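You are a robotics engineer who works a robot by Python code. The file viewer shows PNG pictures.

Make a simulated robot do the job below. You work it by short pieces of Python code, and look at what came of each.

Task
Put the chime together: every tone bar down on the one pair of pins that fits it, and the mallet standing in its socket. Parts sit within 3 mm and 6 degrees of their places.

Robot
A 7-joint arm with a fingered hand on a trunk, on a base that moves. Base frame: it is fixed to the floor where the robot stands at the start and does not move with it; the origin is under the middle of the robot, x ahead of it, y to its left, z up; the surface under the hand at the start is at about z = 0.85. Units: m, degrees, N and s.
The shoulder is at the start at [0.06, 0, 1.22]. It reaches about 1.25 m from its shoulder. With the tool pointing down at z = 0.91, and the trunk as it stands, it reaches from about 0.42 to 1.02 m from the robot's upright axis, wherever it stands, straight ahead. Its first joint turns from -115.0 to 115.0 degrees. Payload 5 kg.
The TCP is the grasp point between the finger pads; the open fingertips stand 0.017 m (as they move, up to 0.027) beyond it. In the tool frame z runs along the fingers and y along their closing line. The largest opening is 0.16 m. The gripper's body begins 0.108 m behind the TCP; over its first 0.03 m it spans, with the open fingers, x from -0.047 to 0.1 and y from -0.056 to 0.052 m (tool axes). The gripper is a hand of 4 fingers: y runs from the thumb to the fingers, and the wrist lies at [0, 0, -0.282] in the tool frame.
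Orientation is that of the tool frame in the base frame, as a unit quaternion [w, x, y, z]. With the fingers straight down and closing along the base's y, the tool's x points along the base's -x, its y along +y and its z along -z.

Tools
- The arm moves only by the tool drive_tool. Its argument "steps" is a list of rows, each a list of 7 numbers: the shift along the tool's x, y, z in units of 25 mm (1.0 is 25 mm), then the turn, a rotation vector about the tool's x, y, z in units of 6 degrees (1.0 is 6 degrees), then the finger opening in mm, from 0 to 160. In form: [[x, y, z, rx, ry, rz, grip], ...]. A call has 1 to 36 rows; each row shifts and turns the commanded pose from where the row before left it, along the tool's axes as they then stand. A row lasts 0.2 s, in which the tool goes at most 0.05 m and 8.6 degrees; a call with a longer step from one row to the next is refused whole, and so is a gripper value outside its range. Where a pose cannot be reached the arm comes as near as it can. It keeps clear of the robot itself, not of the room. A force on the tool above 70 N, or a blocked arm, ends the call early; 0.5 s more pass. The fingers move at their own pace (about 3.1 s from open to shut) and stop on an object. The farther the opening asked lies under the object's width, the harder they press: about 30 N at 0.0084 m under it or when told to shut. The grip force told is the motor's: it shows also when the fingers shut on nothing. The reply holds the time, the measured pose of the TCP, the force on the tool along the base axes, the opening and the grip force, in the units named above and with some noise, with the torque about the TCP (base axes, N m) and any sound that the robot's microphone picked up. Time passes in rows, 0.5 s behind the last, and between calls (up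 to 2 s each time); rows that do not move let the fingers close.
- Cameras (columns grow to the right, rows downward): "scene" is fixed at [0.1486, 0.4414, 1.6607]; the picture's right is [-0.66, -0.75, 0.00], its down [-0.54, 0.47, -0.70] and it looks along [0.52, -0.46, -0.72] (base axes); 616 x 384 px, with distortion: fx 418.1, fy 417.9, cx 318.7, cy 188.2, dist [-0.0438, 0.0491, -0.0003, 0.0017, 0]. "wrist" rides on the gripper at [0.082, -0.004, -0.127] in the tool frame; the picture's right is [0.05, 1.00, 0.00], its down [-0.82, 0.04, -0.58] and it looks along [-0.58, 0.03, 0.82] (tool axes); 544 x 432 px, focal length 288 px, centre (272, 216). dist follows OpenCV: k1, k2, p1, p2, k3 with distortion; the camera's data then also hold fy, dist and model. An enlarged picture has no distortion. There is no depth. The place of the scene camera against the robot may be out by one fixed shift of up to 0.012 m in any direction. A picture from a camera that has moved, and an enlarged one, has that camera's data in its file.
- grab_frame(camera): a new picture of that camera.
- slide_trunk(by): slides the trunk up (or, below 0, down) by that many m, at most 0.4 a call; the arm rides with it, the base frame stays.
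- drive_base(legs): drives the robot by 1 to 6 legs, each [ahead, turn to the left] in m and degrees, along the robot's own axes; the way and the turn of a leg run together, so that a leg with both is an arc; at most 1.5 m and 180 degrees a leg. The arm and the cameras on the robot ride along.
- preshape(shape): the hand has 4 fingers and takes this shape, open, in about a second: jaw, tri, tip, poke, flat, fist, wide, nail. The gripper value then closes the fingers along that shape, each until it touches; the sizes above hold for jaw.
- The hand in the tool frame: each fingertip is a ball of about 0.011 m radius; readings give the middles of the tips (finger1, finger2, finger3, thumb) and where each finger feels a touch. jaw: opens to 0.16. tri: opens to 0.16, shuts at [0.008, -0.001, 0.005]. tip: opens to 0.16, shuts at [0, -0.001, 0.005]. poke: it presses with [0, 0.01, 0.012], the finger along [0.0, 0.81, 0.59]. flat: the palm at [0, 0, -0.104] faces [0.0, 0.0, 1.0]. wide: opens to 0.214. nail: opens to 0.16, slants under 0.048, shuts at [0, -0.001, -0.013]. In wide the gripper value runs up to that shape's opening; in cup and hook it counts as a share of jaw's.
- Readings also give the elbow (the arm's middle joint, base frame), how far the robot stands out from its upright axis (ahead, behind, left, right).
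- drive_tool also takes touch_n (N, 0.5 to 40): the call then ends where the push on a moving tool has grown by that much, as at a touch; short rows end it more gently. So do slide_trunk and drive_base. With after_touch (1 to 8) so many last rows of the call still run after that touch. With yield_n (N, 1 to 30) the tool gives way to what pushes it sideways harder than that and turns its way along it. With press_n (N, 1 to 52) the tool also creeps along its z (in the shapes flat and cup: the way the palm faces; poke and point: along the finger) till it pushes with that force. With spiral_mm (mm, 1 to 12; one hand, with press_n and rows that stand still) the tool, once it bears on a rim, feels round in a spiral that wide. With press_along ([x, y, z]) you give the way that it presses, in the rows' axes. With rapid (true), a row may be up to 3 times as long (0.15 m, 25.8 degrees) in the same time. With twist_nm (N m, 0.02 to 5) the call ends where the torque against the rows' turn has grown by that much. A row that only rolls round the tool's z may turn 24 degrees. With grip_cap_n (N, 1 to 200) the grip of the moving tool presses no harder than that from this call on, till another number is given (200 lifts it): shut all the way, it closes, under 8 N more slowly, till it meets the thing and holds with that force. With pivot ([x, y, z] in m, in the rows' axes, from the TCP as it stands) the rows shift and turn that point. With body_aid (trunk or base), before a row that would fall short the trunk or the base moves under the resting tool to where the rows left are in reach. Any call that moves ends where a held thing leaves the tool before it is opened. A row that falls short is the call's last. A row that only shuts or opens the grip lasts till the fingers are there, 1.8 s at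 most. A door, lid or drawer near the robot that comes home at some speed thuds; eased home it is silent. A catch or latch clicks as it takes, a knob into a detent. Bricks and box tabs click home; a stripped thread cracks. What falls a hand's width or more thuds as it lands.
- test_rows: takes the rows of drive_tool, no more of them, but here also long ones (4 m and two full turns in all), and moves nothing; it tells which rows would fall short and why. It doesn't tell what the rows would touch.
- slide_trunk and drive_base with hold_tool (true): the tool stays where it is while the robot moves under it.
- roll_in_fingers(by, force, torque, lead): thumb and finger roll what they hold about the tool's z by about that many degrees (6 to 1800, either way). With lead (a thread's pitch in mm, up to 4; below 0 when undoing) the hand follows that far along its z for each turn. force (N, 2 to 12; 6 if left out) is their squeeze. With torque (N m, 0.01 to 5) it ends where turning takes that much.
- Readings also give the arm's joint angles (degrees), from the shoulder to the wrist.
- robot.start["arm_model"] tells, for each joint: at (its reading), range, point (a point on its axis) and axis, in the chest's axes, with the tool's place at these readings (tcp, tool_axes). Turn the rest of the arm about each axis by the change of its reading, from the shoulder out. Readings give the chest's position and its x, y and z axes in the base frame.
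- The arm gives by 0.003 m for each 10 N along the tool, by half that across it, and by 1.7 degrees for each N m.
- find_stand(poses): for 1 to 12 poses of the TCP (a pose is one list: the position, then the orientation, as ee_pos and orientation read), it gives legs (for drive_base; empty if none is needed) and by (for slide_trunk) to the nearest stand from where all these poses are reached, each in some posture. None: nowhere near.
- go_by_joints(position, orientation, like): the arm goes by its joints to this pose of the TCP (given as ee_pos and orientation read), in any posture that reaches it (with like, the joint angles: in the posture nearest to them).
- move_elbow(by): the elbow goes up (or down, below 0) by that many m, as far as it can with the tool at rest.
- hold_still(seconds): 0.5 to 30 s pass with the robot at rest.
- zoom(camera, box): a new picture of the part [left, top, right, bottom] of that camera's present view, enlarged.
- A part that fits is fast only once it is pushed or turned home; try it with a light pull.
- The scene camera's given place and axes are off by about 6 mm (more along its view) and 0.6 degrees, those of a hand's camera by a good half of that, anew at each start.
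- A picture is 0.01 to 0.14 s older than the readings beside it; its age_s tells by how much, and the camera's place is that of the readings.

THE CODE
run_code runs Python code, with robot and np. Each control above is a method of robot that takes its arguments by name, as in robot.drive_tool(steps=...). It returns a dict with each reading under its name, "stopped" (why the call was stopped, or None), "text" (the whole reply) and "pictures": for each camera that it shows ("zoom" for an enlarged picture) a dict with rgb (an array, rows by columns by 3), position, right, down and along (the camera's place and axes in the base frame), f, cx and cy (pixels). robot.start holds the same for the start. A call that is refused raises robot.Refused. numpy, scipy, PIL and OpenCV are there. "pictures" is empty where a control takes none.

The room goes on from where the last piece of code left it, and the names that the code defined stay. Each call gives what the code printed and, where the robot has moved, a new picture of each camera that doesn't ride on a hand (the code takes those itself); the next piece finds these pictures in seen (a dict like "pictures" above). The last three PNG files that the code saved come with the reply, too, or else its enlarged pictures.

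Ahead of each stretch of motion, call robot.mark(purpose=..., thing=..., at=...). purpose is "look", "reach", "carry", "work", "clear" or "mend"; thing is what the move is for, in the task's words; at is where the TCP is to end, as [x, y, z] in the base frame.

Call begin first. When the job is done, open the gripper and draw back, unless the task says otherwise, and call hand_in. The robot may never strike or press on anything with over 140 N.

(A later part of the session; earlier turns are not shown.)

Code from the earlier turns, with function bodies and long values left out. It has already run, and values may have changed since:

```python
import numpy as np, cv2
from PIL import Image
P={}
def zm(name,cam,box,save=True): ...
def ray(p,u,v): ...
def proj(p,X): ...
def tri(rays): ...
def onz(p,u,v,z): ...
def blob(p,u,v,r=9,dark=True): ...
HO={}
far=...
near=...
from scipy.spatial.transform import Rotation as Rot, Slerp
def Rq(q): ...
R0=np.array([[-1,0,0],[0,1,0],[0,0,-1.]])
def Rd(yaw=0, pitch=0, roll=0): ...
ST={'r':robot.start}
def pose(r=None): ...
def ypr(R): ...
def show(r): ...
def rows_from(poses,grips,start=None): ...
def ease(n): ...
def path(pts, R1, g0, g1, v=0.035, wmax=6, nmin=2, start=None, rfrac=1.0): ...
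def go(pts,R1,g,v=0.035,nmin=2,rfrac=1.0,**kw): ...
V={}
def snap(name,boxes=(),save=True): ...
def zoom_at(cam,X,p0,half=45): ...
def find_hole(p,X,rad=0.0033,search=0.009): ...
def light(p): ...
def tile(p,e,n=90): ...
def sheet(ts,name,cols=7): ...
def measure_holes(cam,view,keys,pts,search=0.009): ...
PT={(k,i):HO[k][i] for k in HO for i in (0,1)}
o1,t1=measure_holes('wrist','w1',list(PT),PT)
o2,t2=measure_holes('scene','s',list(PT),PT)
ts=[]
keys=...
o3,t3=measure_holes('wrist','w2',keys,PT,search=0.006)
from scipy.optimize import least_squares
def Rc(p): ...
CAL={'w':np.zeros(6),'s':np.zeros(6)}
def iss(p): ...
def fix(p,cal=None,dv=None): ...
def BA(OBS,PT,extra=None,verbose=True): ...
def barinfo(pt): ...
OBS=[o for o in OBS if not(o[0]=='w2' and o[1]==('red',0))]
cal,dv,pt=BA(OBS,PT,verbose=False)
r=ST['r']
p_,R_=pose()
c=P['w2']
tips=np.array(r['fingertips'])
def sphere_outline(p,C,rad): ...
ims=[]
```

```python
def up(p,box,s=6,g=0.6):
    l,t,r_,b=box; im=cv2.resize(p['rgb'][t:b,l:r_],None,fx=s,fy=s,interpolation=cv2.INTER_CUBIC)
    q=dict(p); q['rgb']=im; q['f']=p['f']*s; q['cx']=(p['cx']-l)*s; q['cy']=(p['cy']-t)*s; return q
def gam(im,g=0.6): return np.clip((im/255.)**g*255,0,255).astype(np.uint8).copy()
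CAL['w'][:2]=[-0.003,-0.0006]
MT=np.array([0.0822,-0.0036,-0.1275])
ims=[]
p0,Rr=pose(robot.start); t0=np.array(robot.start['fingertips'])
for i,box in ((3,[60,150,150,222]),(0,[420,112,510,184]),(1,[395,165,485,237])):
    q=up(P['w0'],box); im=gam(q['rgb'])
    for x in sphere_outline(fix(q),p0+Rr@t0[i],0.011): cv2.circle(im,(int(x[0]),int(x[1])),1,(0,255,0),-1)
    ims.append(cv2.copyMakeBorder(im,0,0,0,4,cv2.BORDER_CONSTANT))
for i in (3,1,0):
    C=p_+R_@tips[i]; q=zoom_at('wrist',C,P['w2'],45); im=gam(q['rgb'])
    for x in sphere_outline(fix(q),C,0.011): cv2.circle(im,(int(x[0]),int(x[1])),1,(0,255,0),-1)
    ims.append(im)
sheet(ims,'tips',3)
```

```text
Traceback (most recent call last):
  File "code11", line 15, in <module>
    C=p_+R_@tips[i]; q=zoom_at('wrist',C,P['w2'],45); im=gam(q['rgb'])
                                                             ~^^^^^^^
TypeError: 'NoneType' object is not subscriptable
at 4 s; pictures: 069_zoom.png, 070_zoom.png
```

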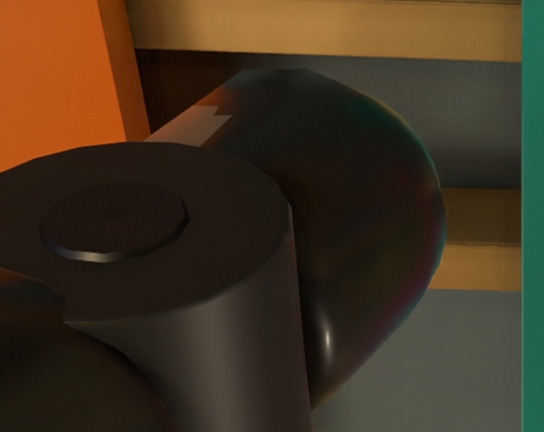

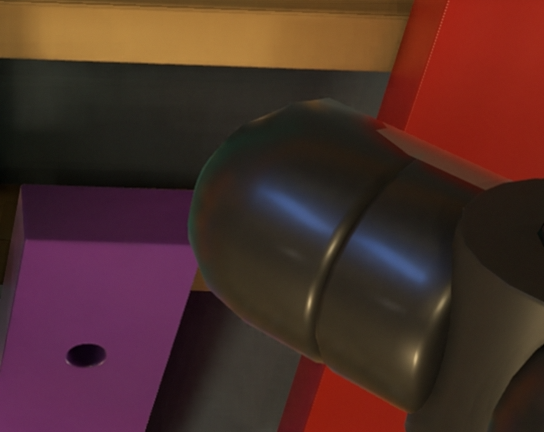

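```python
q=robot.zoom(camera='wrist',box=[454,130,544,202])['pictures']['zoom']; im=gam(q['rgb'])
for x in sphere_outline(fix(q),p_+R_@tips[0],0.011): cv2.circle(im,(int(x[0]),int(x[1])),1,(0,255,0),-1)
ims.append(im)
sheet(ims,'tips',3)
```

```text
at 4 s; pictures: tips.png
```

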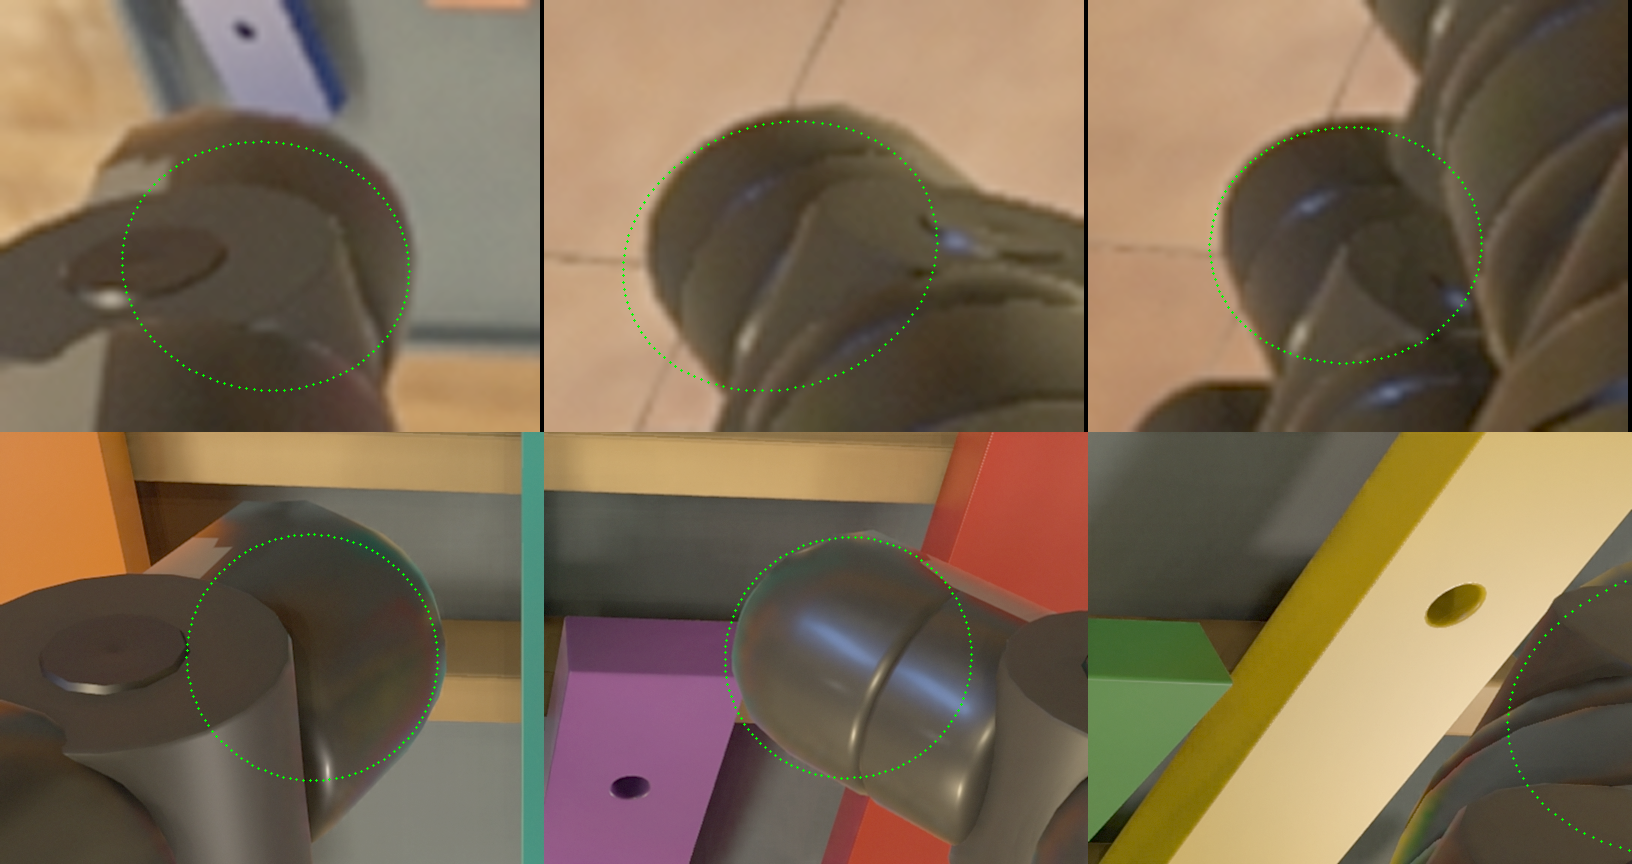

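```python
def ex1(cal,pt): return (cal['w'][:3]-np.array([-0.0032,-0.0002,-0.0015]))/np.array([0.0005,0.0006,0.001])
cal,dv,pt=BA(OBS,PT,ex1); CAL.update(cal); PT.update(pt); barinfo(PT)
zt=PT[('red',0)][2]
q=fix(P['f1'])
print('near rail',onz(q,100,125,zt-0.01).round(4),onz(q,100,152,zt-0.01).round(4),onz(q,400,139,zt-0.01).round(4),onz(q,400,164,zt-0.01).round(4))
print('far rail',onz(q,170,228,zt-0.01).round(4),onz(q,170,249,zt-0.01).round(4))
def barframe(k,PT=PT):
    a,b=PT[(k,0)],PT[(k,1)]; u=(a-b)/np.linalg.norm(a-b); y=np.cross([0,0,1],u); y/=np.linalg.norm(y)
    return (a+b)/2,np.stack([u,y,np.cross(u,y)],1)
PINCH=np.array([0.0002,-0.001,0.005])
def grasp_pose(k,along=0,depth=0.005,roll=2.7,side=0,pitch=None):
    c,B=barframe(k); g=c+B[:,0]*along-B[:,2]*depth+B[:,1]*side
    R=B@Rot.from_euler('x',roll,degrees=True).as_matrix()@R0
    if pitch is not None: R=Rd(ypr(R)[0],pitch,roll)
    return g-R@PINCH,R
gp,gR=grasp_pose('teal',-0.009); print(gp,ypr(gR))
```

```text
rms 0.35
w [-3.13 -0.27 -1.59] [ 0.067 -0.098 -0.049] sd [0.5  0.59 0.94] [0.13  0.164 0.163]
s [ 3.73 -3.13  6.17] [-0.159  0.15  -0.32 ]
w0 [ 0.11 -0.15 -0.1 ] [-0.043 -0.024 -0.049]
w1 [-0.2   0.19  0.42] [0.048 0.005 0.002]
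w2 [ 0.08 -0.03 -0.22] [-0.013  0.018  0.048]
blue [0.7456 0.0291 0.8752] sp 0.075 yaw 3.78 pitch -8.19
orange [0.6773 0.1003 0.8804] sp 0.0993 yaw 1.27 pitch -0.48
teal [0.6421 0.1786 0.8799] sp 0.0807 yaw 1.69 pitch 10.27
purple [0.7392 0.2185 0.8752] sp 0.0681 yaw 1.03 pitch -7.97
red [0.6732 0.2679 0.8801] sp 0.1054 yaw 1.42 pitch -0.41
green [0.7079 0.3306 0.8787] sp 0.0867 yaw 1.41 pitch -9.46
yellow [0.6704 0.3757 0.8802] sp 0.0929 yaw 1.42 pitch -0.25
near rail [0.6478 0.1371 0.8697] [0.6586 0.1364 0.8697] [0.6463 0.2361 0.8697] [0.6565 0.2385 0.8697]
far rail [0.6915 0.1598 0.8697] [0.7023 0.1599 0.8697]
[0.63341135 0.17906928 0.87834538] [ 1.68885559 10.26941382  2.7       ]
at 4 s; pictures: none, as the robot has not moved
```

```python
gp,gR=grasp_pose('teal',-0.011)
robot.mark(purpose='reach',thing='teal tone bar',at=gp.tolist())
r=go([gp-gR[:,2]*0.03,gp],gR,42,v=0.016)
print(gp.round(4))
snap('w3')
```

```text
t 5.8 p [0.6301 0.1765 0.8918] ypr [ 1.31 10.68  0.8 ] F [-9.0, -6.3, 38.0] M [-1.32, 0.02, -0.29] gap 0.0434 gf 0.1 stop None
[0.6314 0.179  0.878 ]
at 6 s; pictures: scene, w3.png
```

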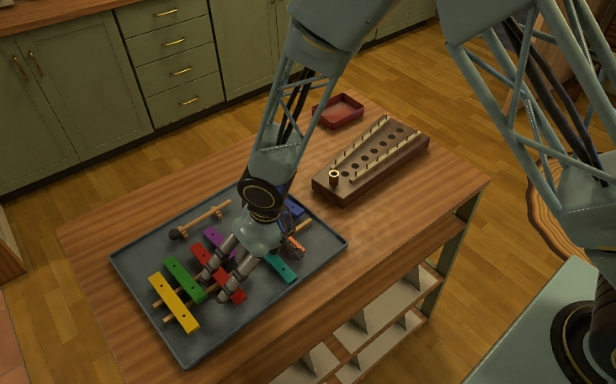

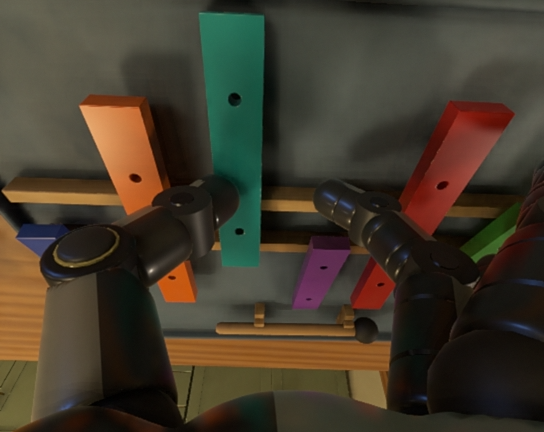

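```python
print(r['text'])
p_,R_=pose()
robot.mark(purpose='mend',thing='teal tone bar',at=(gp-gR[:,2]*0.035).tolist())
r=robot.drive_tool(steps=[[0,0,-0.5,0,0,0,42],[0,0,-0.6,0,0,0,42],[0,0,-0.3,0,0,0,42]]); ST['r']=r; show(r); print('expected if relative to the old command',(gp-gR[:,2]*0.035).round(4),'if to the measured',(p_-R_[:,2]*0.035).round(4))
snap('w4')
zm('g1','scene',[160,170,330,310])
```

```text
time_s: 5.8
ee_pos: [0.6301, 0.1765, 0.8918]
orientation: [0.093, -0.012, 0.996, 0.008]
contact_force: [-9.0, -6.3, 38.0]
moment: [-1.32, 0.02, -0.29]
finger_gap: 0.0434
gripper_force: 0.1
shape: tip
fingertips: [[0.0298, 0.1247, -0.0147], [0.0, 0.0313, 0.0067], [-0.0302, 0.125, -0.0141], [-0.0001, -0.0324, 0.0016]]
touch: [-, -, -, [0.0014, -0.0315, 0.0135]]
joint angles: [-17.8, 38.6, 0.6, 120.7, -15.0, 10.6, -58.7]
elbow: [0.3884, 0.1048, 1.5832]
joints allow a turn about the tool's z of: [310.0, -160.0]
trunk travel left (down, up): [-0.575, 0.415]
robot x, y, heading: [0.0026, -0.0032, -0.0]
stands out: [0.668, 0.31, 0.35, 0.35]
chest position: [-0.0028, -0.0008, 1.2208]
chest axes: [[1.0, -0.0003, 0.002], [0.0003, 1.0, 0.0004], [-0.002, -0.0004, 1.0]]
t 7.0 p [0.627  0.1786 0.913 ] ypr [ 1.94 10.5   2.7 ] F [0.0, 0.4, 0.3] M [0.0, 0.0, 0.0] gap 0.0399 gf 0.0 stop None
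expected if relative to the old command [0.6253 0.1772 0.9124] if to the measured [0.6236 0.1759 0.9262]
g1 (385, 616, 3) 1139.0 510.8 49.8
at 7 s; pictures: scene, w4.png, g1.png
```

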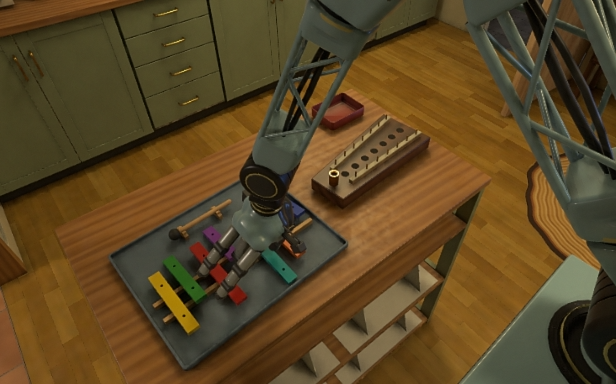

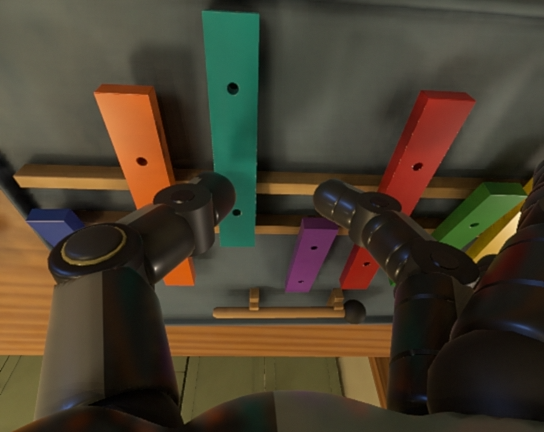

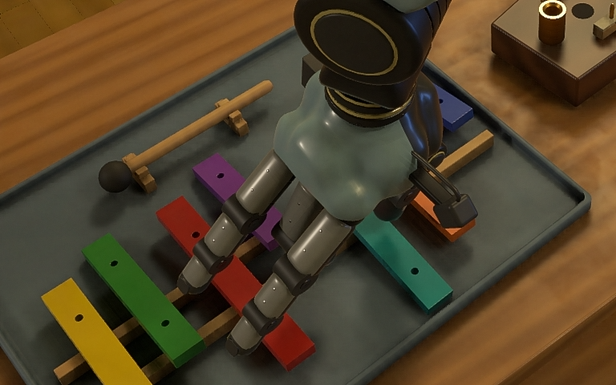

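```python
old={k:PT[k].copy() for k in PT}
def remeasure(keys,guess,name,search=0.007,scene=True):
    p0=robot.grab_frame(camera='wrist')['pictures']['wrist']; s0=robot.grab_frame(camera='scene')['pictures']['scene']; ts=[]; out={}
    for k in keys:
        X=guess[k]; out[k]={}
        for cam,b in (('wrist',p0),('scene',s0))[:2 if scene else 1]:
            p=zoom_at(cam,X,fix(b))
            if p is None: continue
            p=fix(p)
            try: c,e,sd,dia=find_hole(p,X,search=search)
            except Exception as ex: print(k,cam,'fail'); continue
            ts.append(tile(p,e)); Y=onz(p,*c,X[2]); out[k][cam]=(light(p),c,Y,sd)
            print(k,cam,'at',Y.round(4),'shift mm',((Y-X)[:2]*1000).round(1),'sd',round(float(sd),2),'dia',round(dia*1000,1))
    sheet(ts,name); return out
q=fix(P['w4'])
G=dict(PT); G[('teal',0)]=onz(q,237,213,PT[('teal',0)][2]); G[('teal',1)]=onz(q,233,88,PT[('teal',1)][2])
print(G[('teal',0)]-PT[('teal',0)],G[('teal',1)]-PT[('teal',1)])
m=remeasure([('teal',0),('teal',1),('orange',1),('red',1),('purple',0),('purple',1),('green',1)],G,'sheet')
```

```text
[-0.02022858 -0.02431233  0.        ] [-0.0179935  -0.02524851  0.        ]
('teal', 0) wrist at [0.6604 0.1543 0.8871] shift mm [-1.2 -1.1] sd 2.51 dia 8.2
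('teal', 0) scene at [0.6524 0.1563 0.8871] shift mm [-9.1  0.9] sd 1.06 dia 10.7
('teal', 1) wrist at [0.5848 0.152  0.8727] shift mm [ 0.4 -0.1] sd 0.37 dia 6.7
('teal', 1) scene at [0.5845 0.1524 0.8727] shift mm [0.  0.2] sd 0.14 dia 6.1
('orange', 1) wrist at [0.6282 0.0992 0.8808] shift mm [0.5 0. ] sd 0.37 dia 6.9
('orange', 1) scene at [0.6345 0.0998 0.8808] shift mm [6.9 0.5] sd 0.61 dia 12.9
('red', 1) wrist at [0.6207 0.2668 0.8804] shift mm [0.1 0.3] sd 0.43 dia 7.2
('red', 1) scene at [0.6133 0.2707 0.8804] shift mm [-7.3  4.2] sd 0.7 dia 12.9
('purple', 0) wrist at [0.7728 0.2195 0.8705] shift mm [-0.1  0.4] sd 0.66 dia 6.0
('purple', 0) scene at [0.773  0.2193 0.8705] shift mm [0.1 0.2] sd 0.26 dia 6.2
('purple', 1) wrist at [0.7057 0.2183 0.8799] shift mm [0.2 0.4] sd 0.44 dia 6.2
('purple', 1) scene at [0.7087 0.2115 0.8799] shift mm [ 3.3 -6.3] sd 0.63 dia 12.2
('green', 1) wrist at [0.6653 0.33   0.8858] shift mm [0.2 0.5] sd 0.87 dia 7.5
('green', 1) scene at [0.6653 0.3296 0.8858] shift mm [0.2 0.1] sd 0.26 dia 6.4
at 7 s; pictures: sheet.png
```

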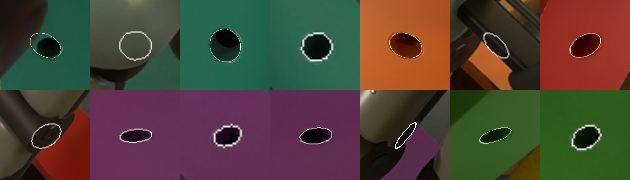

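```python
a=m[('teal',1)]; X1,e=tri([ray(a['wrist'][0],*a['wrist'][1]),ray(a['scene'][0],*a['scene'][1])]); print(X1,e)
p=fix(zoom_at('wrist',G[('teal',0)],fix(P['w4']),30)); Image.fromarray(gam(p['rgb'])).save('t0.png'); P['t0']=p
SP={k:0.0681+0.0062*i for i,k in enumerate(['purple','blue','teal','green','yellow','orange','red'])}
LEN={k:SP[k]/0.552 for k in SP}
def sdbox(X,c,B,h):
    q=np.abs((X-c)@B)-h; return np.linalg.norm(np.maximum(q,0),axis=-1)+np.minimum(q.max(-1),0)
def hand_spheres(g):
    th=np.array([0,-g/2-0.0127,0.004]); fi=np.array([0.0003,g/2+0.0095,0.0063]); out={}
    s=np.linspace(0,0.026,8)[:,None]
    out['thumb']=(th+s*np.array([0,-np.sin(np.radians(30)),-np.cos(np.radians(30))]),0.012)
    out['finger']=(fi+s*np.array([0,np.sin(np.radians(42)),-np.cos(np.radians(42))]),0.0105)
    d=np.array([0,-0.35,-0.94])
    out['idle']=(np.vstack([np.array([x,0.1235,-0.0138])+s*d for x in(0.03,-0.03)]),0.011)
    return out
ONTRAY=set(SP)
def tray_boxes():
    bx={}
    for k in ONTRAY:
        c,B=barframe(k); bx[k]=(c-B[:,2]*0.005,B,np.array([LEN[k]/2,0.0125,0.005]))
    Bz=Rot.from_euler('z',1.0,degrees=True).as_matrix()
    bx['railN']=(np.array([0.6515,0.22,0.863]),Bz,np.array([0.005,0.19,0.007]))
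    bx['railF']=(np.array([0.6958,0.22,0.863]),Bz,np.array([0.005,0.19,0.007]))
    bx['floor']=(np.array([0.7,0.22,0.846]),np.eye(3),np.array([0.3,0.3,0.01]))
    return bx
def clear(p,R,g,bx,lim=0.006):
    o={}
    for n,(S,rad) in hand_spheres(g).items():
        X=p+S@R.T
        for k,b in bx.items():
            d=sdbox(X,*b).min()-rad
            if d<lim: o[n+'-'+k]=round(float(d*1000),1)
    return o
```

```text
[0.58529588 0.15191405 0.8713063 ] [np.float64(6.747297479344809e-05), np.float64(6.747297479333726e-05)]
at 7 s; pictures: t0.png
```

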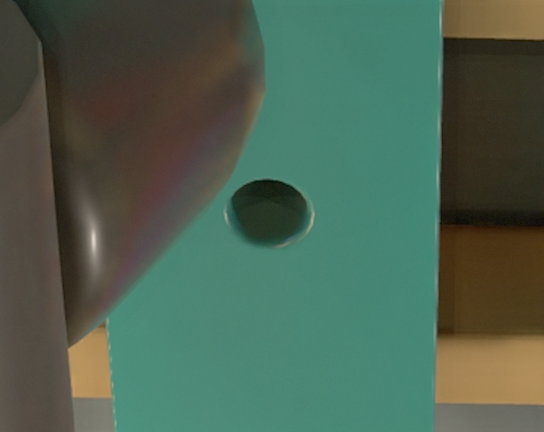

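```python
def on_sphere(p,uv,C,rad,near):
    o,d=ray(p,*uv); b=(o-C)@d; disc=b*b-((o-C)@(o-C)-rad*rad); c=[o+d*(-b+s*np.sqrt(max(disc,0))) for s in(1,-1)]
    return min(c,key=lambda x:np.linalg.norm(x-near))
X0=on_sphere(P['t0'],(269,214),X1,SP['teal'],G[('teal',0)]); print(X0)
PT[('teal',0)],PT[('teal',1)]=X0,X1; barinfo(PT)
q=P['t0']; print('width',np.linalg.norm(onz(q,438,330,X0[2]+0.001)-onz(q,108,330,X0[2]+0.001)))
gp,gR=grasp_pose('teal',0,depth=0.0045,side=0.0062)
pre=gp+gR[:,1]*-0.0052-gR[:,2]*0.009
pre0=pre-gR[:,2]*0.012
bx=tray_boxes()
for x in (pre0,pre,(pre+gp)/2,gp): print(x.round(4),clear(x,gR,0.033,bx))
print(ypr(gR))
```

```text
[0.6647818  0.15505071 0.88365136]
blue [0.7456 0.0291 0.8752] sp 0.075 yaw 3.78 pitch -8.19
orange [0.6773 0.1003 0.8804] sp 0.0993 yaw 1.27 pitch -0.48
teal [0.625  0.1535 0.8775] sp 0.0805 yaw 2.26 pitch 8.82
purple [0.7392 0.2185 0.8752] sp 0.0681 yaw 1.03 pitch -7.97
red [0.6732 0.2679 0.8801] sp 0.1054 yaw 1.42 pitch -0.41
green [0.7079 0.3306 0.8787] sp 0.0867 yaw 1.41 pitch -9.46
yellow [0.6704 0.3757 0.8802] sp 0.0929 yaw 1.42 pitch -0.25
width 0.02597797418685534
[0.6219 0.1541 0.8985] {}
[0.6238 0.1548 0.8867] {'thumb-orange': 0.2, 'thumb-teal': 3.6, 'finger-teal': 5.2}
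[0.6243 0.1576 0.8824] {'thumb-orange': 0.3, 'thumb-teal': 0.3, 'idle-red': 5.5}
[0.6249 0.1604 0.878 ] {'thumb-orange': 0.2, 'thumb-teal': -2.5, 'thumb-floor': 4.7, 'idle-red': 1.6}
[2.25982394 8.8213849  2.7       ]
at 7 s; pictures: none, as the robot has not moved
```

```python
gp,gR=grasp_pose('teal',0,depth=0.0045,side=0.0062,roll=3.5)
pre=gp+gR[:,1]*-0.0047-gR[:,2]*0.009; pre0=pre-gR[:,2]*0.014
robot.mark(purpose='reach',thing='teal tone bar',at=gp.tolist())
r=go([pre0+[0,0,0.012],pre0],gR,34,v=0.014); print(pre0.round(4),r['fingertips'])
snap('w5')
m=remeasure([('teal',0),('teal',1)],PT,'sheet',scene=False)
print(clear(*pose(),r['finger_gap'],tray_boxes(),0.015))
```

```text
t 8.0 p [0.6225 0.1535 0.8998] ypr [2.13 8.91 3.63] F [0.4, 0.1, -0.5] M [-0.03, -0.01, 0.01] gap 0.033 gf 0.0 stop None
[0.6216 0.1541 0.9005] [[0.0302, 0.1239, -0.0146], [0.0001, 0.0271, 0.0055], [-0.0301, 0.1224, -0.0138], [-0.0003, -0.029, 0.0049]]
('teal', 0) wrist at [0.6636 0.1563 0.8837] shift mm [-1.2  1.3] sd 0.46 dia 6.2
('teal', 1) wrist at [0.5846 0.1537 0.8713] shift mm [-0.7  1.8] sd 1.23 dia 6.4
{'thumb-orange': 6.5, 'thumb-teal': 11.3, 'finger-teal': 12.1}
at 8 s; pictures: scene, w5.png, sheet.png
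```

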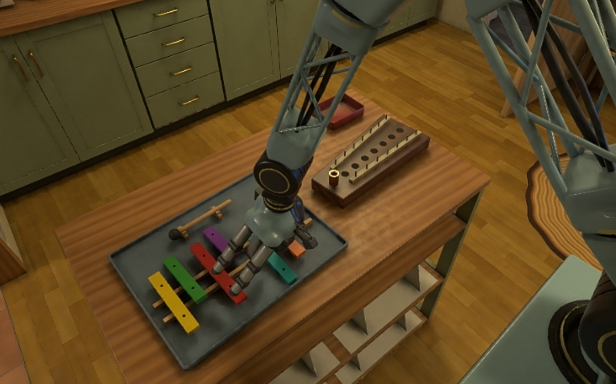

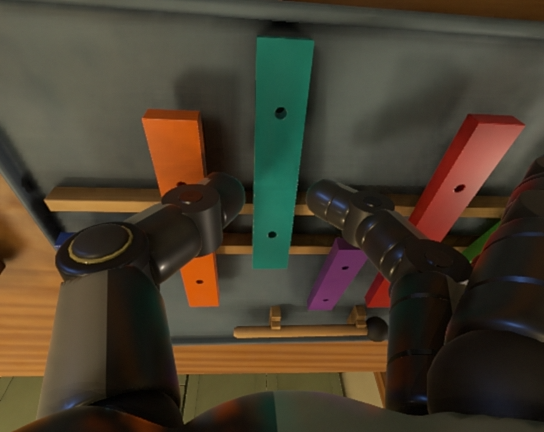

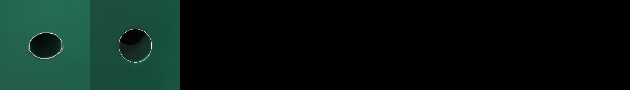

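```python
m2=remeasure([('orange',0),('red',1),('purple',0),('purple',1),('teal',0)],PT,'sheet',scene=False,search=0.005)
for n in ('w2','w3','w4','w5'):
    p_,R_=V[n]['pose']; print(n,(R_.T@(P[n]['position']-p_)).round(4),P[n]['position'],V[n]['r']['robot x, y, heading'],V[n]['r']['chest position'])
print(m2[('teal',0)]['wrist'][0]['position'],fix(P['w5'])['position'])
```

```text
('orange', 0) wrist at [0.727  0.1032 0.88  ] shift mm [0.1 1.8] sd 0.42 dia 6.4
('red', 1) wrist at [0.6202 0.2682 0.8804] shift mm [-0.4  1.7] sd 0.6 dia 7.5
('purple', 0) wrist at [0.7719 0.2204 0.8705] shift mm [-1.   1.3] sd 0.92 dia 6.1
('purple', 1) wrist at [0.7048 0.2194 0.8799] shift mm [-0.7  1.6] sd 0.64 dia 6.3
('teal', 0) wrist at [0.6636 0.1563 0.8837] shift mm [-1.2  1.3] sd 0.39 dia 6.2
w2 [ 0.0822 -0.0036 -0.1275] [0.5136 0.1739 1.0653] [0.0028, -0.0032, -0.0] [-0.0001, 0.0001, 1.2201]
w3 [ 0.0808 -0.0039 -0.1281] [0.5271 0.1685 1.0026] [0.0026, -0.0032, -0.0] [-0.0028, -0.0008, 1.2208]
w4 [ 0.0816 -0.0045 -0.1283] [0.5239 0.1646 1.0239] [0.0029, -0.0032, -0.0] [0.0005, 0.0001, 1.2202]
w5 [ 0.0826 -0.0025 -0.1273] [0.5217 0.1392 1.0124] [0.0028, -0.0032, -0.0] [0.0004, -0.0001, 1.2203]
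[0.52070832 0.13591217 1.01317999] [0.52070832 0.13591217 1.01317999]
at 8 s; pictures: sheet.png
```

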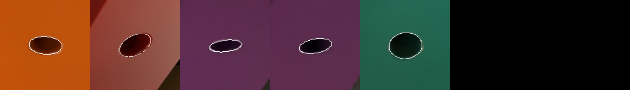

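```python
r=robot.hold_still(seconds=0.5); ST['r']=r; show(r); print(r['fingertips'],r['joint angles'],V['w5']['r']['joint angles'])
snap('w5b',save=False); p_,R_=pose(); print((R_.T@(P['w5b']['position']-p_)).round(4),P['w5b']['position'],P['w5b']['along'],P['w5']['along'])
m2=remeasure([('orange',0),('red',1),('teal',0)],PT,'sheet',scene=False,search=0.005)
```

```text
t 8.5 p [0.6226 0.1536 0.8997] ypr [2.13 8.91 3.63] F [-0.5, 0.1, -0.2] M [-0.01, 0.0, -0.01] gap 0.033 gf 0.1 stop None
[[0.0302, 0.1239, -0.0146], [0.0001, 0.0271, 0.0055], [-0.0301, 0.1224, -0.0138], [-0.0003, -0.029, 0.0049]] [-8.0, 37.1, 7.7, 122.6, -15.5, 11.6, -63.6] [-8.0, 37.1, 7.7, 122.5, -15.5, 11.6, -63.7]
[ 0.0826 -0.0024 -0.1273] [0.5218 0.1394 1.0123] [ 0.6922  0.1036 -0.7142] [ 0.6922  0.1039 -0.7142]
('orange', 0) wrist at [0.7268 0.1033 0.88  ] shift mm [-0.2  1.9] sd 0.47 dia 6.3
('red', 1) wrist at [0.6202 0.268  0.8804] shift mm [-0.4  1.5] sd 0.68 dia 7.4
('teal', 0) wrist at [0.6635 0.1563 0.8837] shift mm [-1.3  1.2] sd 0.43 dia 6.2
at 8 s; pictures: scene, sheet.png
```

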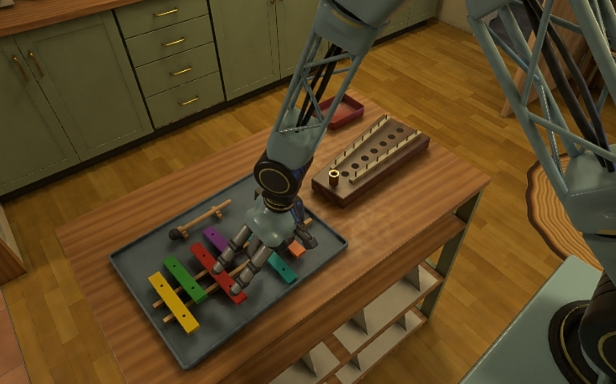

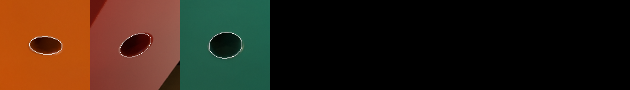

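```python
V['w0']={'pose':pose(robot.start),'r':robot.start}
for n in ('w0','w1','w2','w3','w4','w5','w5b'):
    p_,R_=V[n]['pose']; pc=P[n] if n!='w1' else P['w1b']
    M=R_.T@Rc(pc)
    if n=='w0': M0=M
    print(n,((R_.T@(pc['position']-p_))*1000).round(2),np.degrees(Rot.from_matrix(M@M0.T).as_rotvec()).round(3),V[n]['r']['orientation'])
print(M0)
```

```text
w0 [  82.1    -4.55 -127.19] [0. 0. 0.] [0.0, 0.0, 1.0, -0.001]
w1 [  81.09   -4.36 -127.31] [0.233 0.034 0.132] [0.035, -0.009, 0.999, 0.002]
w2 [  82.23   -3.63 -127.53] [ 0.146 -0.246  0.077] [0.086, -0.017, 0.996, 0.018]
w3 [  80.84   -3.87 -128.06] [ 0.138 -0.083 -0.02 ] [0.093, -0.012, 0.996, 0.008]
w4 [  81.58   -4.46 -128.25] [ 0.138  0.036 -0.025] [0.091, -0.019, 0.995, 0.025]
w5 [  82.6    -2.48 -127.33] [ 0.323 -0.058  0.075] [0.077, -0.021, 0.996, 0.033]
w5b [  82.6    -2.38 -127.33] [ 0.327 -0.059  0.098] [0.077, -0.021, 0.996, 0.033]
[[ 0.05175445 -0.81601466 -0.57570961]
 [ 0.99865696  0.04090328  0.03179948]
 [-0.00240043 -0.57658217  0.81703564]]
at 8 s; pictures: none, as the robot has not moved
```

```python
p2,R2=V['w2']['pose']; q=fix(P['w2']); MP=R2.T@(q['position']-p2)+np.array([0,-0.0002,0]); MR=R2.T@Rc(q)
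print(MP,MR)
def wfix(p,ps=None):
    p_,R_=ps or pose(); q=dict(p); q['position']=p_+R_@MP; q['right'],q['down'],q['along']=(R_@MR).T; q['fixed']=True; return q
def line(ps,R,g,step=0.005,start=None,**kw):
    p,_=start or pose(); po=[]
    for x in ps:
        n=max(1,int(np.ceil(np.linalg.norm(x-p)/step))); po+=[(p+(x-p)*(i+1)/n,R) for i in range(n)]; p=x
    r=robot.drive_tool(steps=rows_from(po,[g]*len(po),start),**kw); ST['r']=r; show(r); return r
r=line([pre+[0,0.0005,0],gp+[0,0.0005,0]],gR,34,touch_n=6)
print(gp.round(4),r['text'])
snap('w6')
```

```text
[ 0.08321286 -0.00701511 -0.12865904] [[ 0.05013089 -0.81422754 -0.5783774 ]
 [ 0.99874013  0.04217296  0.02719564]
 [ 0.00224845 -0.57901205  0.81531588]]
t 10.1 p [0.6231 0.1608 0.8776] ypr [2.04 8.9  3.41] F [0.3, -0.2, 0.4] M [0.0, 0.01, -0.03] gap 0.0331 gf 0.1 stop None
[0.6249 0.1604 0.8781] time_s: 10.1
ee_pos: [0.6231, 0.1608, 0.8776]
orientation: [0.077, -0.02, 0.996, 0.031]
contact_force: [0.3, -0.2, 0.4]
moment: [0.0, 0.01, -0.03]
finger_gap: 0.0331
gripper_force: 0.1
shape: tip
fingertips: [[0.0302, 0.1239, -0.0146], [0.0001, 0.0271, 0.0055], [-0.0301, 0.1224, -0.0138], [-0.0003, -0.029, 0.0049]]
touch: [-, -, -, [-0.0006, -0.0342, -0.0008]]
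joint angles: [-9.9, 39.5, 6.4, 121.8, -15.7, 9.8, -62.6]
elbow: [0.4042, 0.0623, 1.5774]
joints allow a turn about the tool's z of: [310.0, -160.0]
trunk travel left (down, up): [-0.575, 0.415]
robot x, y, heading: [0.0028, -0.0032, -0.0]
stands out: [0.658, 0.31, 0.35, 0.35]
chest position: [0.0005, -0.0, 1.2203]
chest axes: [[1.0, 0.0, -0.0001], [0.0, 1.0, -0.0001], [0.0001, 0.0001, 1.0]]
at 10 s; pictures: scene, w6.png
```

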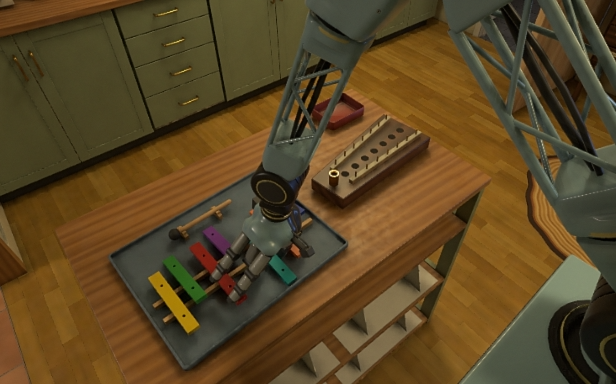

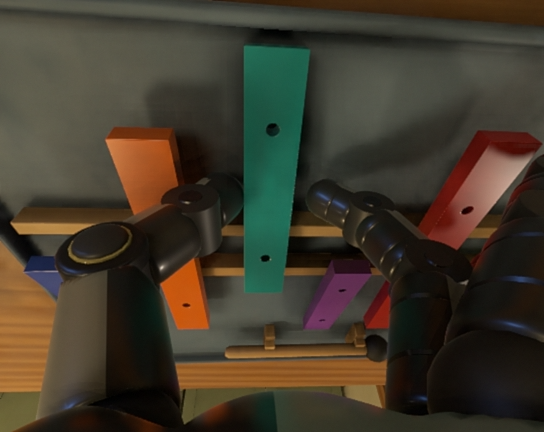

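```python
r=robot.drive_tool(steps=[[0,0,0,0,0,0,16]],grip_cap_n=15); ST['r']=r; show(r); print(r['fingertips'],r.get('touch'))
snap('w7')
zm('g2','wrist',[200,30,350,300])
```

```text
t 11.6 p [0.6235 0.1624 0.879 ] ypr [2.27 8.56 3.39] F [-0.7, 0.3, 2.1] M [0.27, 0.01, 0.13] gap 0.0242 gf 15.0 stop None
[[0.0301, 0.1044, 0.0011], [-0.0002, 0.0191, 0.0055], [-0.0299, 0.1068, -0.0012], [0.0, -0.0248, 0.0037]] [[0.0301, 0.1042, 0.0092], [-0.0003, 0.0121, 0.0044], [-0.0308, 0.1077, 0.0085], [-0.0001, -0.014, 0.0049]]
g2 (432, 544, 3) 460.7 267.2 297.6
at 12 s; pictures: scene, w7.png, g2.png
```

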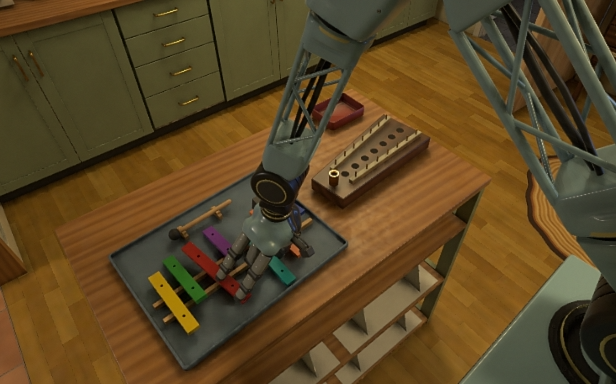

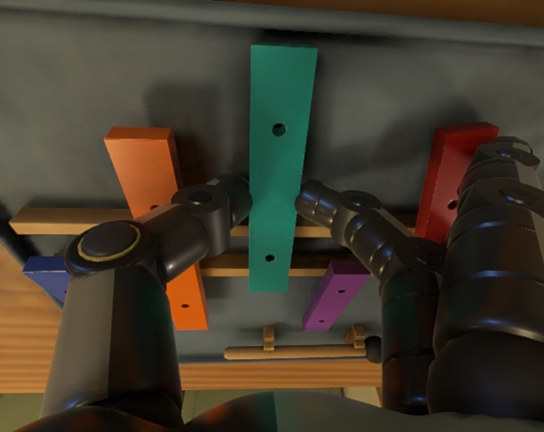

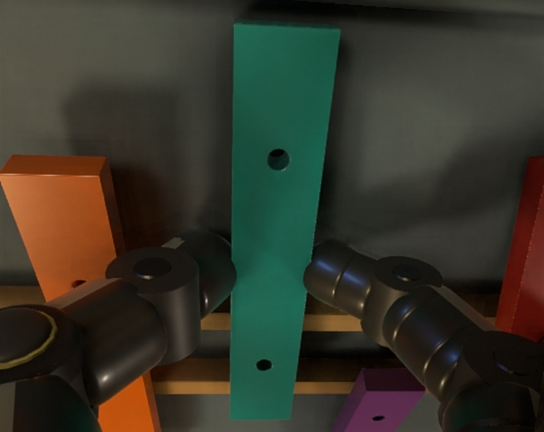

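```python
robot.mark(purpose='carry',thing='teal tone bar',at=[0.71,-0.23,0.91])
p_,R_=pose()
r=go([p_+[0,0,0.04],p_+[0.01,-0.02,0.08]],Rd(3,5,3),16,v=0.016)
print(r['fingertips'],r.get('touch'))
snap('w8')
zm('g3','scene',[160,150,330,310])
```

```text
t 13.3 p [0.6342 0.1418 0.9582] ypr [3.07 5.25 3.07] F [0.2, 0.7, -1.5] M [0.01, -0.02, 0.05] gap 0.0242 gf 14.6 stop None
[[0.0295, 0.1081, -0.0007], [-0.0002, 0.0191, 0.0055], [-0.0302, 0.0936, 0.0047], [0.0, -0.0248, 0.0037]] [None, [0.0, 0.012, 0.0054], None, [0.0007, -0.0144, 0.004]]
g3 (385, 616, 3) 996.7 485.5 91.7
at 13 s; pictures: scene, w8.png, g3.png
```

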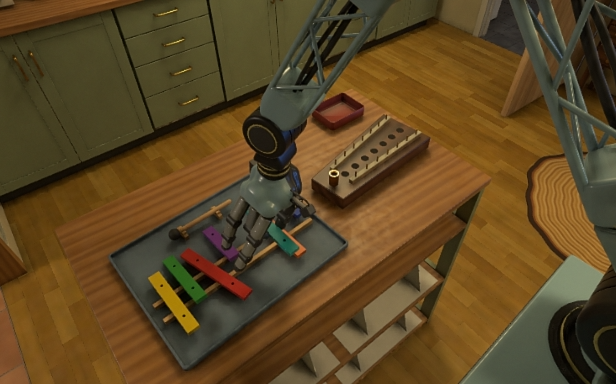

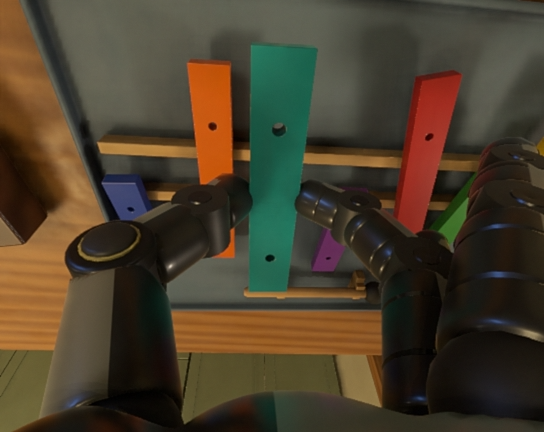

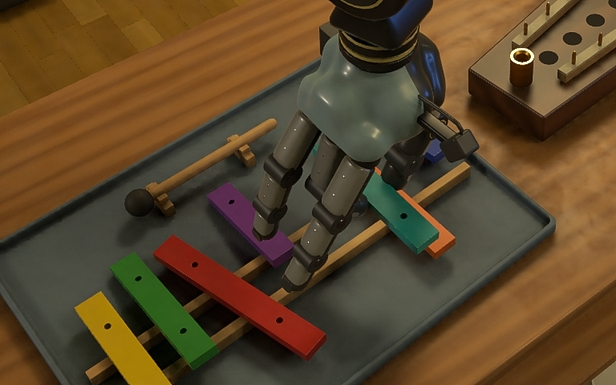

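```python
ORDER=['purple','blue','teal','green','yellow','orange','red']
def pins_at(z):
    return [(onz(fix(P[f[0]]),f[1]+.5,f[2]+.5,z),onz(fix(P[n[0]]),n[1]+.5,n[2]+.5,z)) for f,n in zip(far,near)]
for z in (0.895,0.90,0.905):
    print(z,[round(float(np.linalg.norm(a-b)-SP[k])*1000,1) for (a,b),k in zip(pins_at(z),ORDER)])
print('box corner',onz(fix(P['b1']),97,290,0.85))
for (a,b),k in zip(pins_at(0.905),ORDER): print(k,a.round(4),b.round(4))
# held bar: holes and corners in the tool frame
def held_holes(k,guess_px,name='hh'):
    p0=robot.grab_frame(camera='wrist')['pictures']['wrist']; I=(np.zeros(3),np.eye(3)); out=[]; ts=[]
    for uv in guess_px:
        q=wfix(p0,I); X=onz(q,*uv,0.0); p=wfix(zoom_at('wrist',X,q),I)
        c,e,sd,dia=find_hole(p,X,search=0.005); out.append((light(p),c,e)); ts.append(tile(p,e,180)); print(onz(p,*c,0.0).round(4),round(float(sd),2),round(dia*1000,2))
    sheet(ts,name,2); return out
hh=held_holes('teal',[(270,258),(279,129)])
p=zm('e1','wrist',[238,20,328,92]); p=zm('e2','wrist',[224,240,314,312])
```

```text
0.895 [1.6, 1.4, 1.0, 1.1, 1.0, 1.5, 1.0]
0.9 [1.1, 0.9, 0.5, 0.5, 0.4, 0.9, 0.3]
0.905 [0.7, 0.4, -0.0, -0.1, -0.2, 0.2, -0.4]
box corner [ 0.74738494 -0.06908578  0.85      ]
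purple [ 0.7346 -0.1416  0.905 ] [ 0.6662 -0.149   0.905 ]
blue [ 0.7424 -0.1832  0.905 ] [ 0.6681 -0.1915  0.905 ]
teal [ 0.7502 -0.2249  0.905 ] [ 0.6703 -0.2345  0.905 ]
green [ 0.7576 -0.2664  0.905 ] [ 0.6716 -0.2764  0.905 ]
yellow [ 0.7654 -0.3076  0.905 ] [ 0.6735 -0.3189  0.905 ]
orange [ 0.7734 -0.3494  0.905 ] [ 0.6748 -0.3613  0.905 ]
red [ 0.7808 -0.3913  0.905 ] [ 0.6766 -0.4036  0.905 ]
[-0.0398 -0.0023  0.    ] 0.41 6.17
[ 0.0399 -0.0019  0.    ] 1.5 6.39
e1 (432, 544, 3) 1727.7 206.0 1176.0
e2 (432, 544, 3) 1727.7 290.0 -144.0
at 13 s; pictures: hh.png, e1.png, e2.png
```

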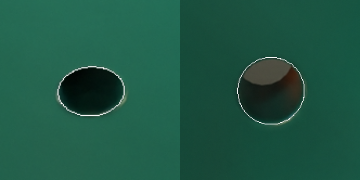

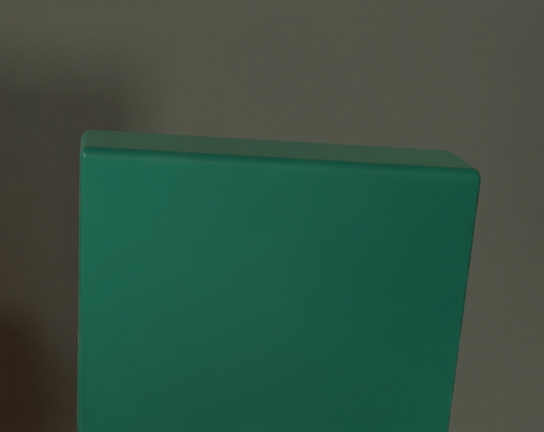

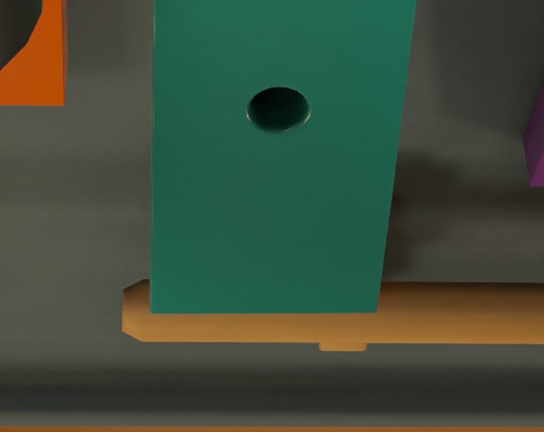

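```python
robot.mark(purpose='carry',thing='teal tone bar',at=[0.710,-0.230,0.92])
r=go([[0.66,0.04,1.01],[0.695,-0.12,1.01],[0.704,-0.195,0.975]],Rd(6.5,0,3.4),16,v=0.036,grip_cap_n=8)
print(r['fingertips'],r.get('touch'))
snap('w9')
```

```text
t 15.7 p [ 0.7017 -0.1965  0.9738] ypr [ 6.32 -0.28  3.23] F [0.2, -0.6, -1.2] M [-0.06, -0.02, 0.02] gap 0.0228 gf 8.0 stop None
[[0.0295, 0.1081, -0.0007], [0.0005, 0.0205, 0.0059], [-0.0302, 0.0936, 0.0047], [0.0, -0.0239, 0.004]] [None, [0.0, 0.0118, 0.0046], None, [-0.0005, -0.0145, 0.0036]]
at 16 s; pictures: scene, w9.png
```

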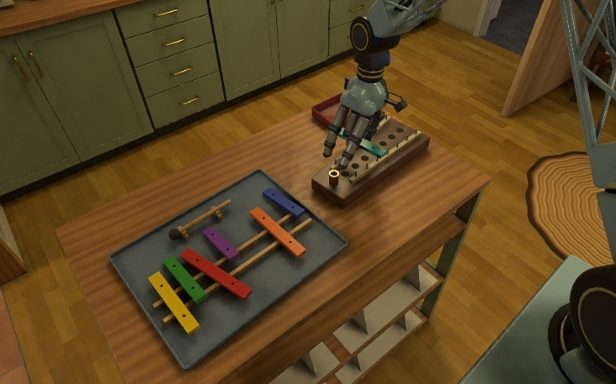

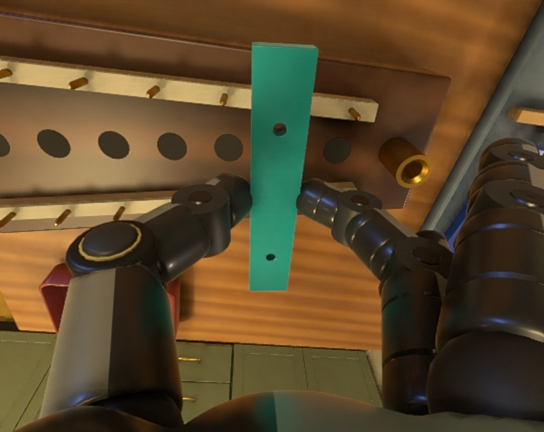

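```python
def chime_pts(c):
    # c: x,y of slot 0 centre, yaw, pitch, z rail top, pin height, z base top, sp0, dsp
    R=Rot.from_euler('z',c[2]).as_matrix(); o={}
    for i in range(7):
        m=np.array([c[0],c[1],0])-R[:,1]*c[3]*i; h=(c[7]+c[8]*i)/2
        o[('disc',i)]=m+[0,0,c[6]]
        for s,n in((1,'F'),(-1,'N')):
            o[('base'+n,i)]=m+s*h*R[:,0]+[0,0,c[4]]; o[('tip'+n,i)]=m+s*h*R[:,0]+[0,0,c[4]+c[5]]
    return o
CH=np.array([0.7004,-0.1453,np.radians(6.6),0.0424,0.904,0.0197,0.889,0.0681,0.0062])
cp=chime_pts(CH)
def crops(cam,keys,pts,name,half=22,cols=4,base=None):
    b=robot.grab_frame(camera=cam)['pictures'][cam]; F=wfix if cam=='wrist' else fix; ts=[]; out={}
    for k in keys:
        p=zoom_at(cam,pts[k],F(b),45)
        if p is None: continue
        u,v=proj(F(p),pts[k])[0]; l=int(np.clip(u-125,0,p['rgb'].shape[1]-250)); t=int(np.clip(v-125,0,p['rgb'].shape[0]-250))
        q=dict(p); q['rgb']=p['rgb'][t:t+250,l:l+250]; q['cx']=p['cx']-l; q['cy']=p['cy']-t; out[k]=q
        im=gam(q['rgb'],0.75); u,v=proj(F(q),pts[k])[0]; cv2.drawMarker(im,(int(u),int(v)),(0,255,255),cv2.MARKER_CROSS,8,1)
        cv2.putText(im,str(k),(2,12),0,0.4,(255,255,255)); ts.append(im)
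    sheet(ts,name,cols); return out
cw=crops('wrist',[('tipN',i) for i in (0,2,3,4,5)]+[('tipF',4),('tipF',5)],cp,'cw')
cs=crops('scene',[('tipN',i) for i in (0,1,2,3,4,5,6)]+[('tipF',0)],cp,'cs')
```

```text
at 16 s; pictures: cw.png, cs.png
```

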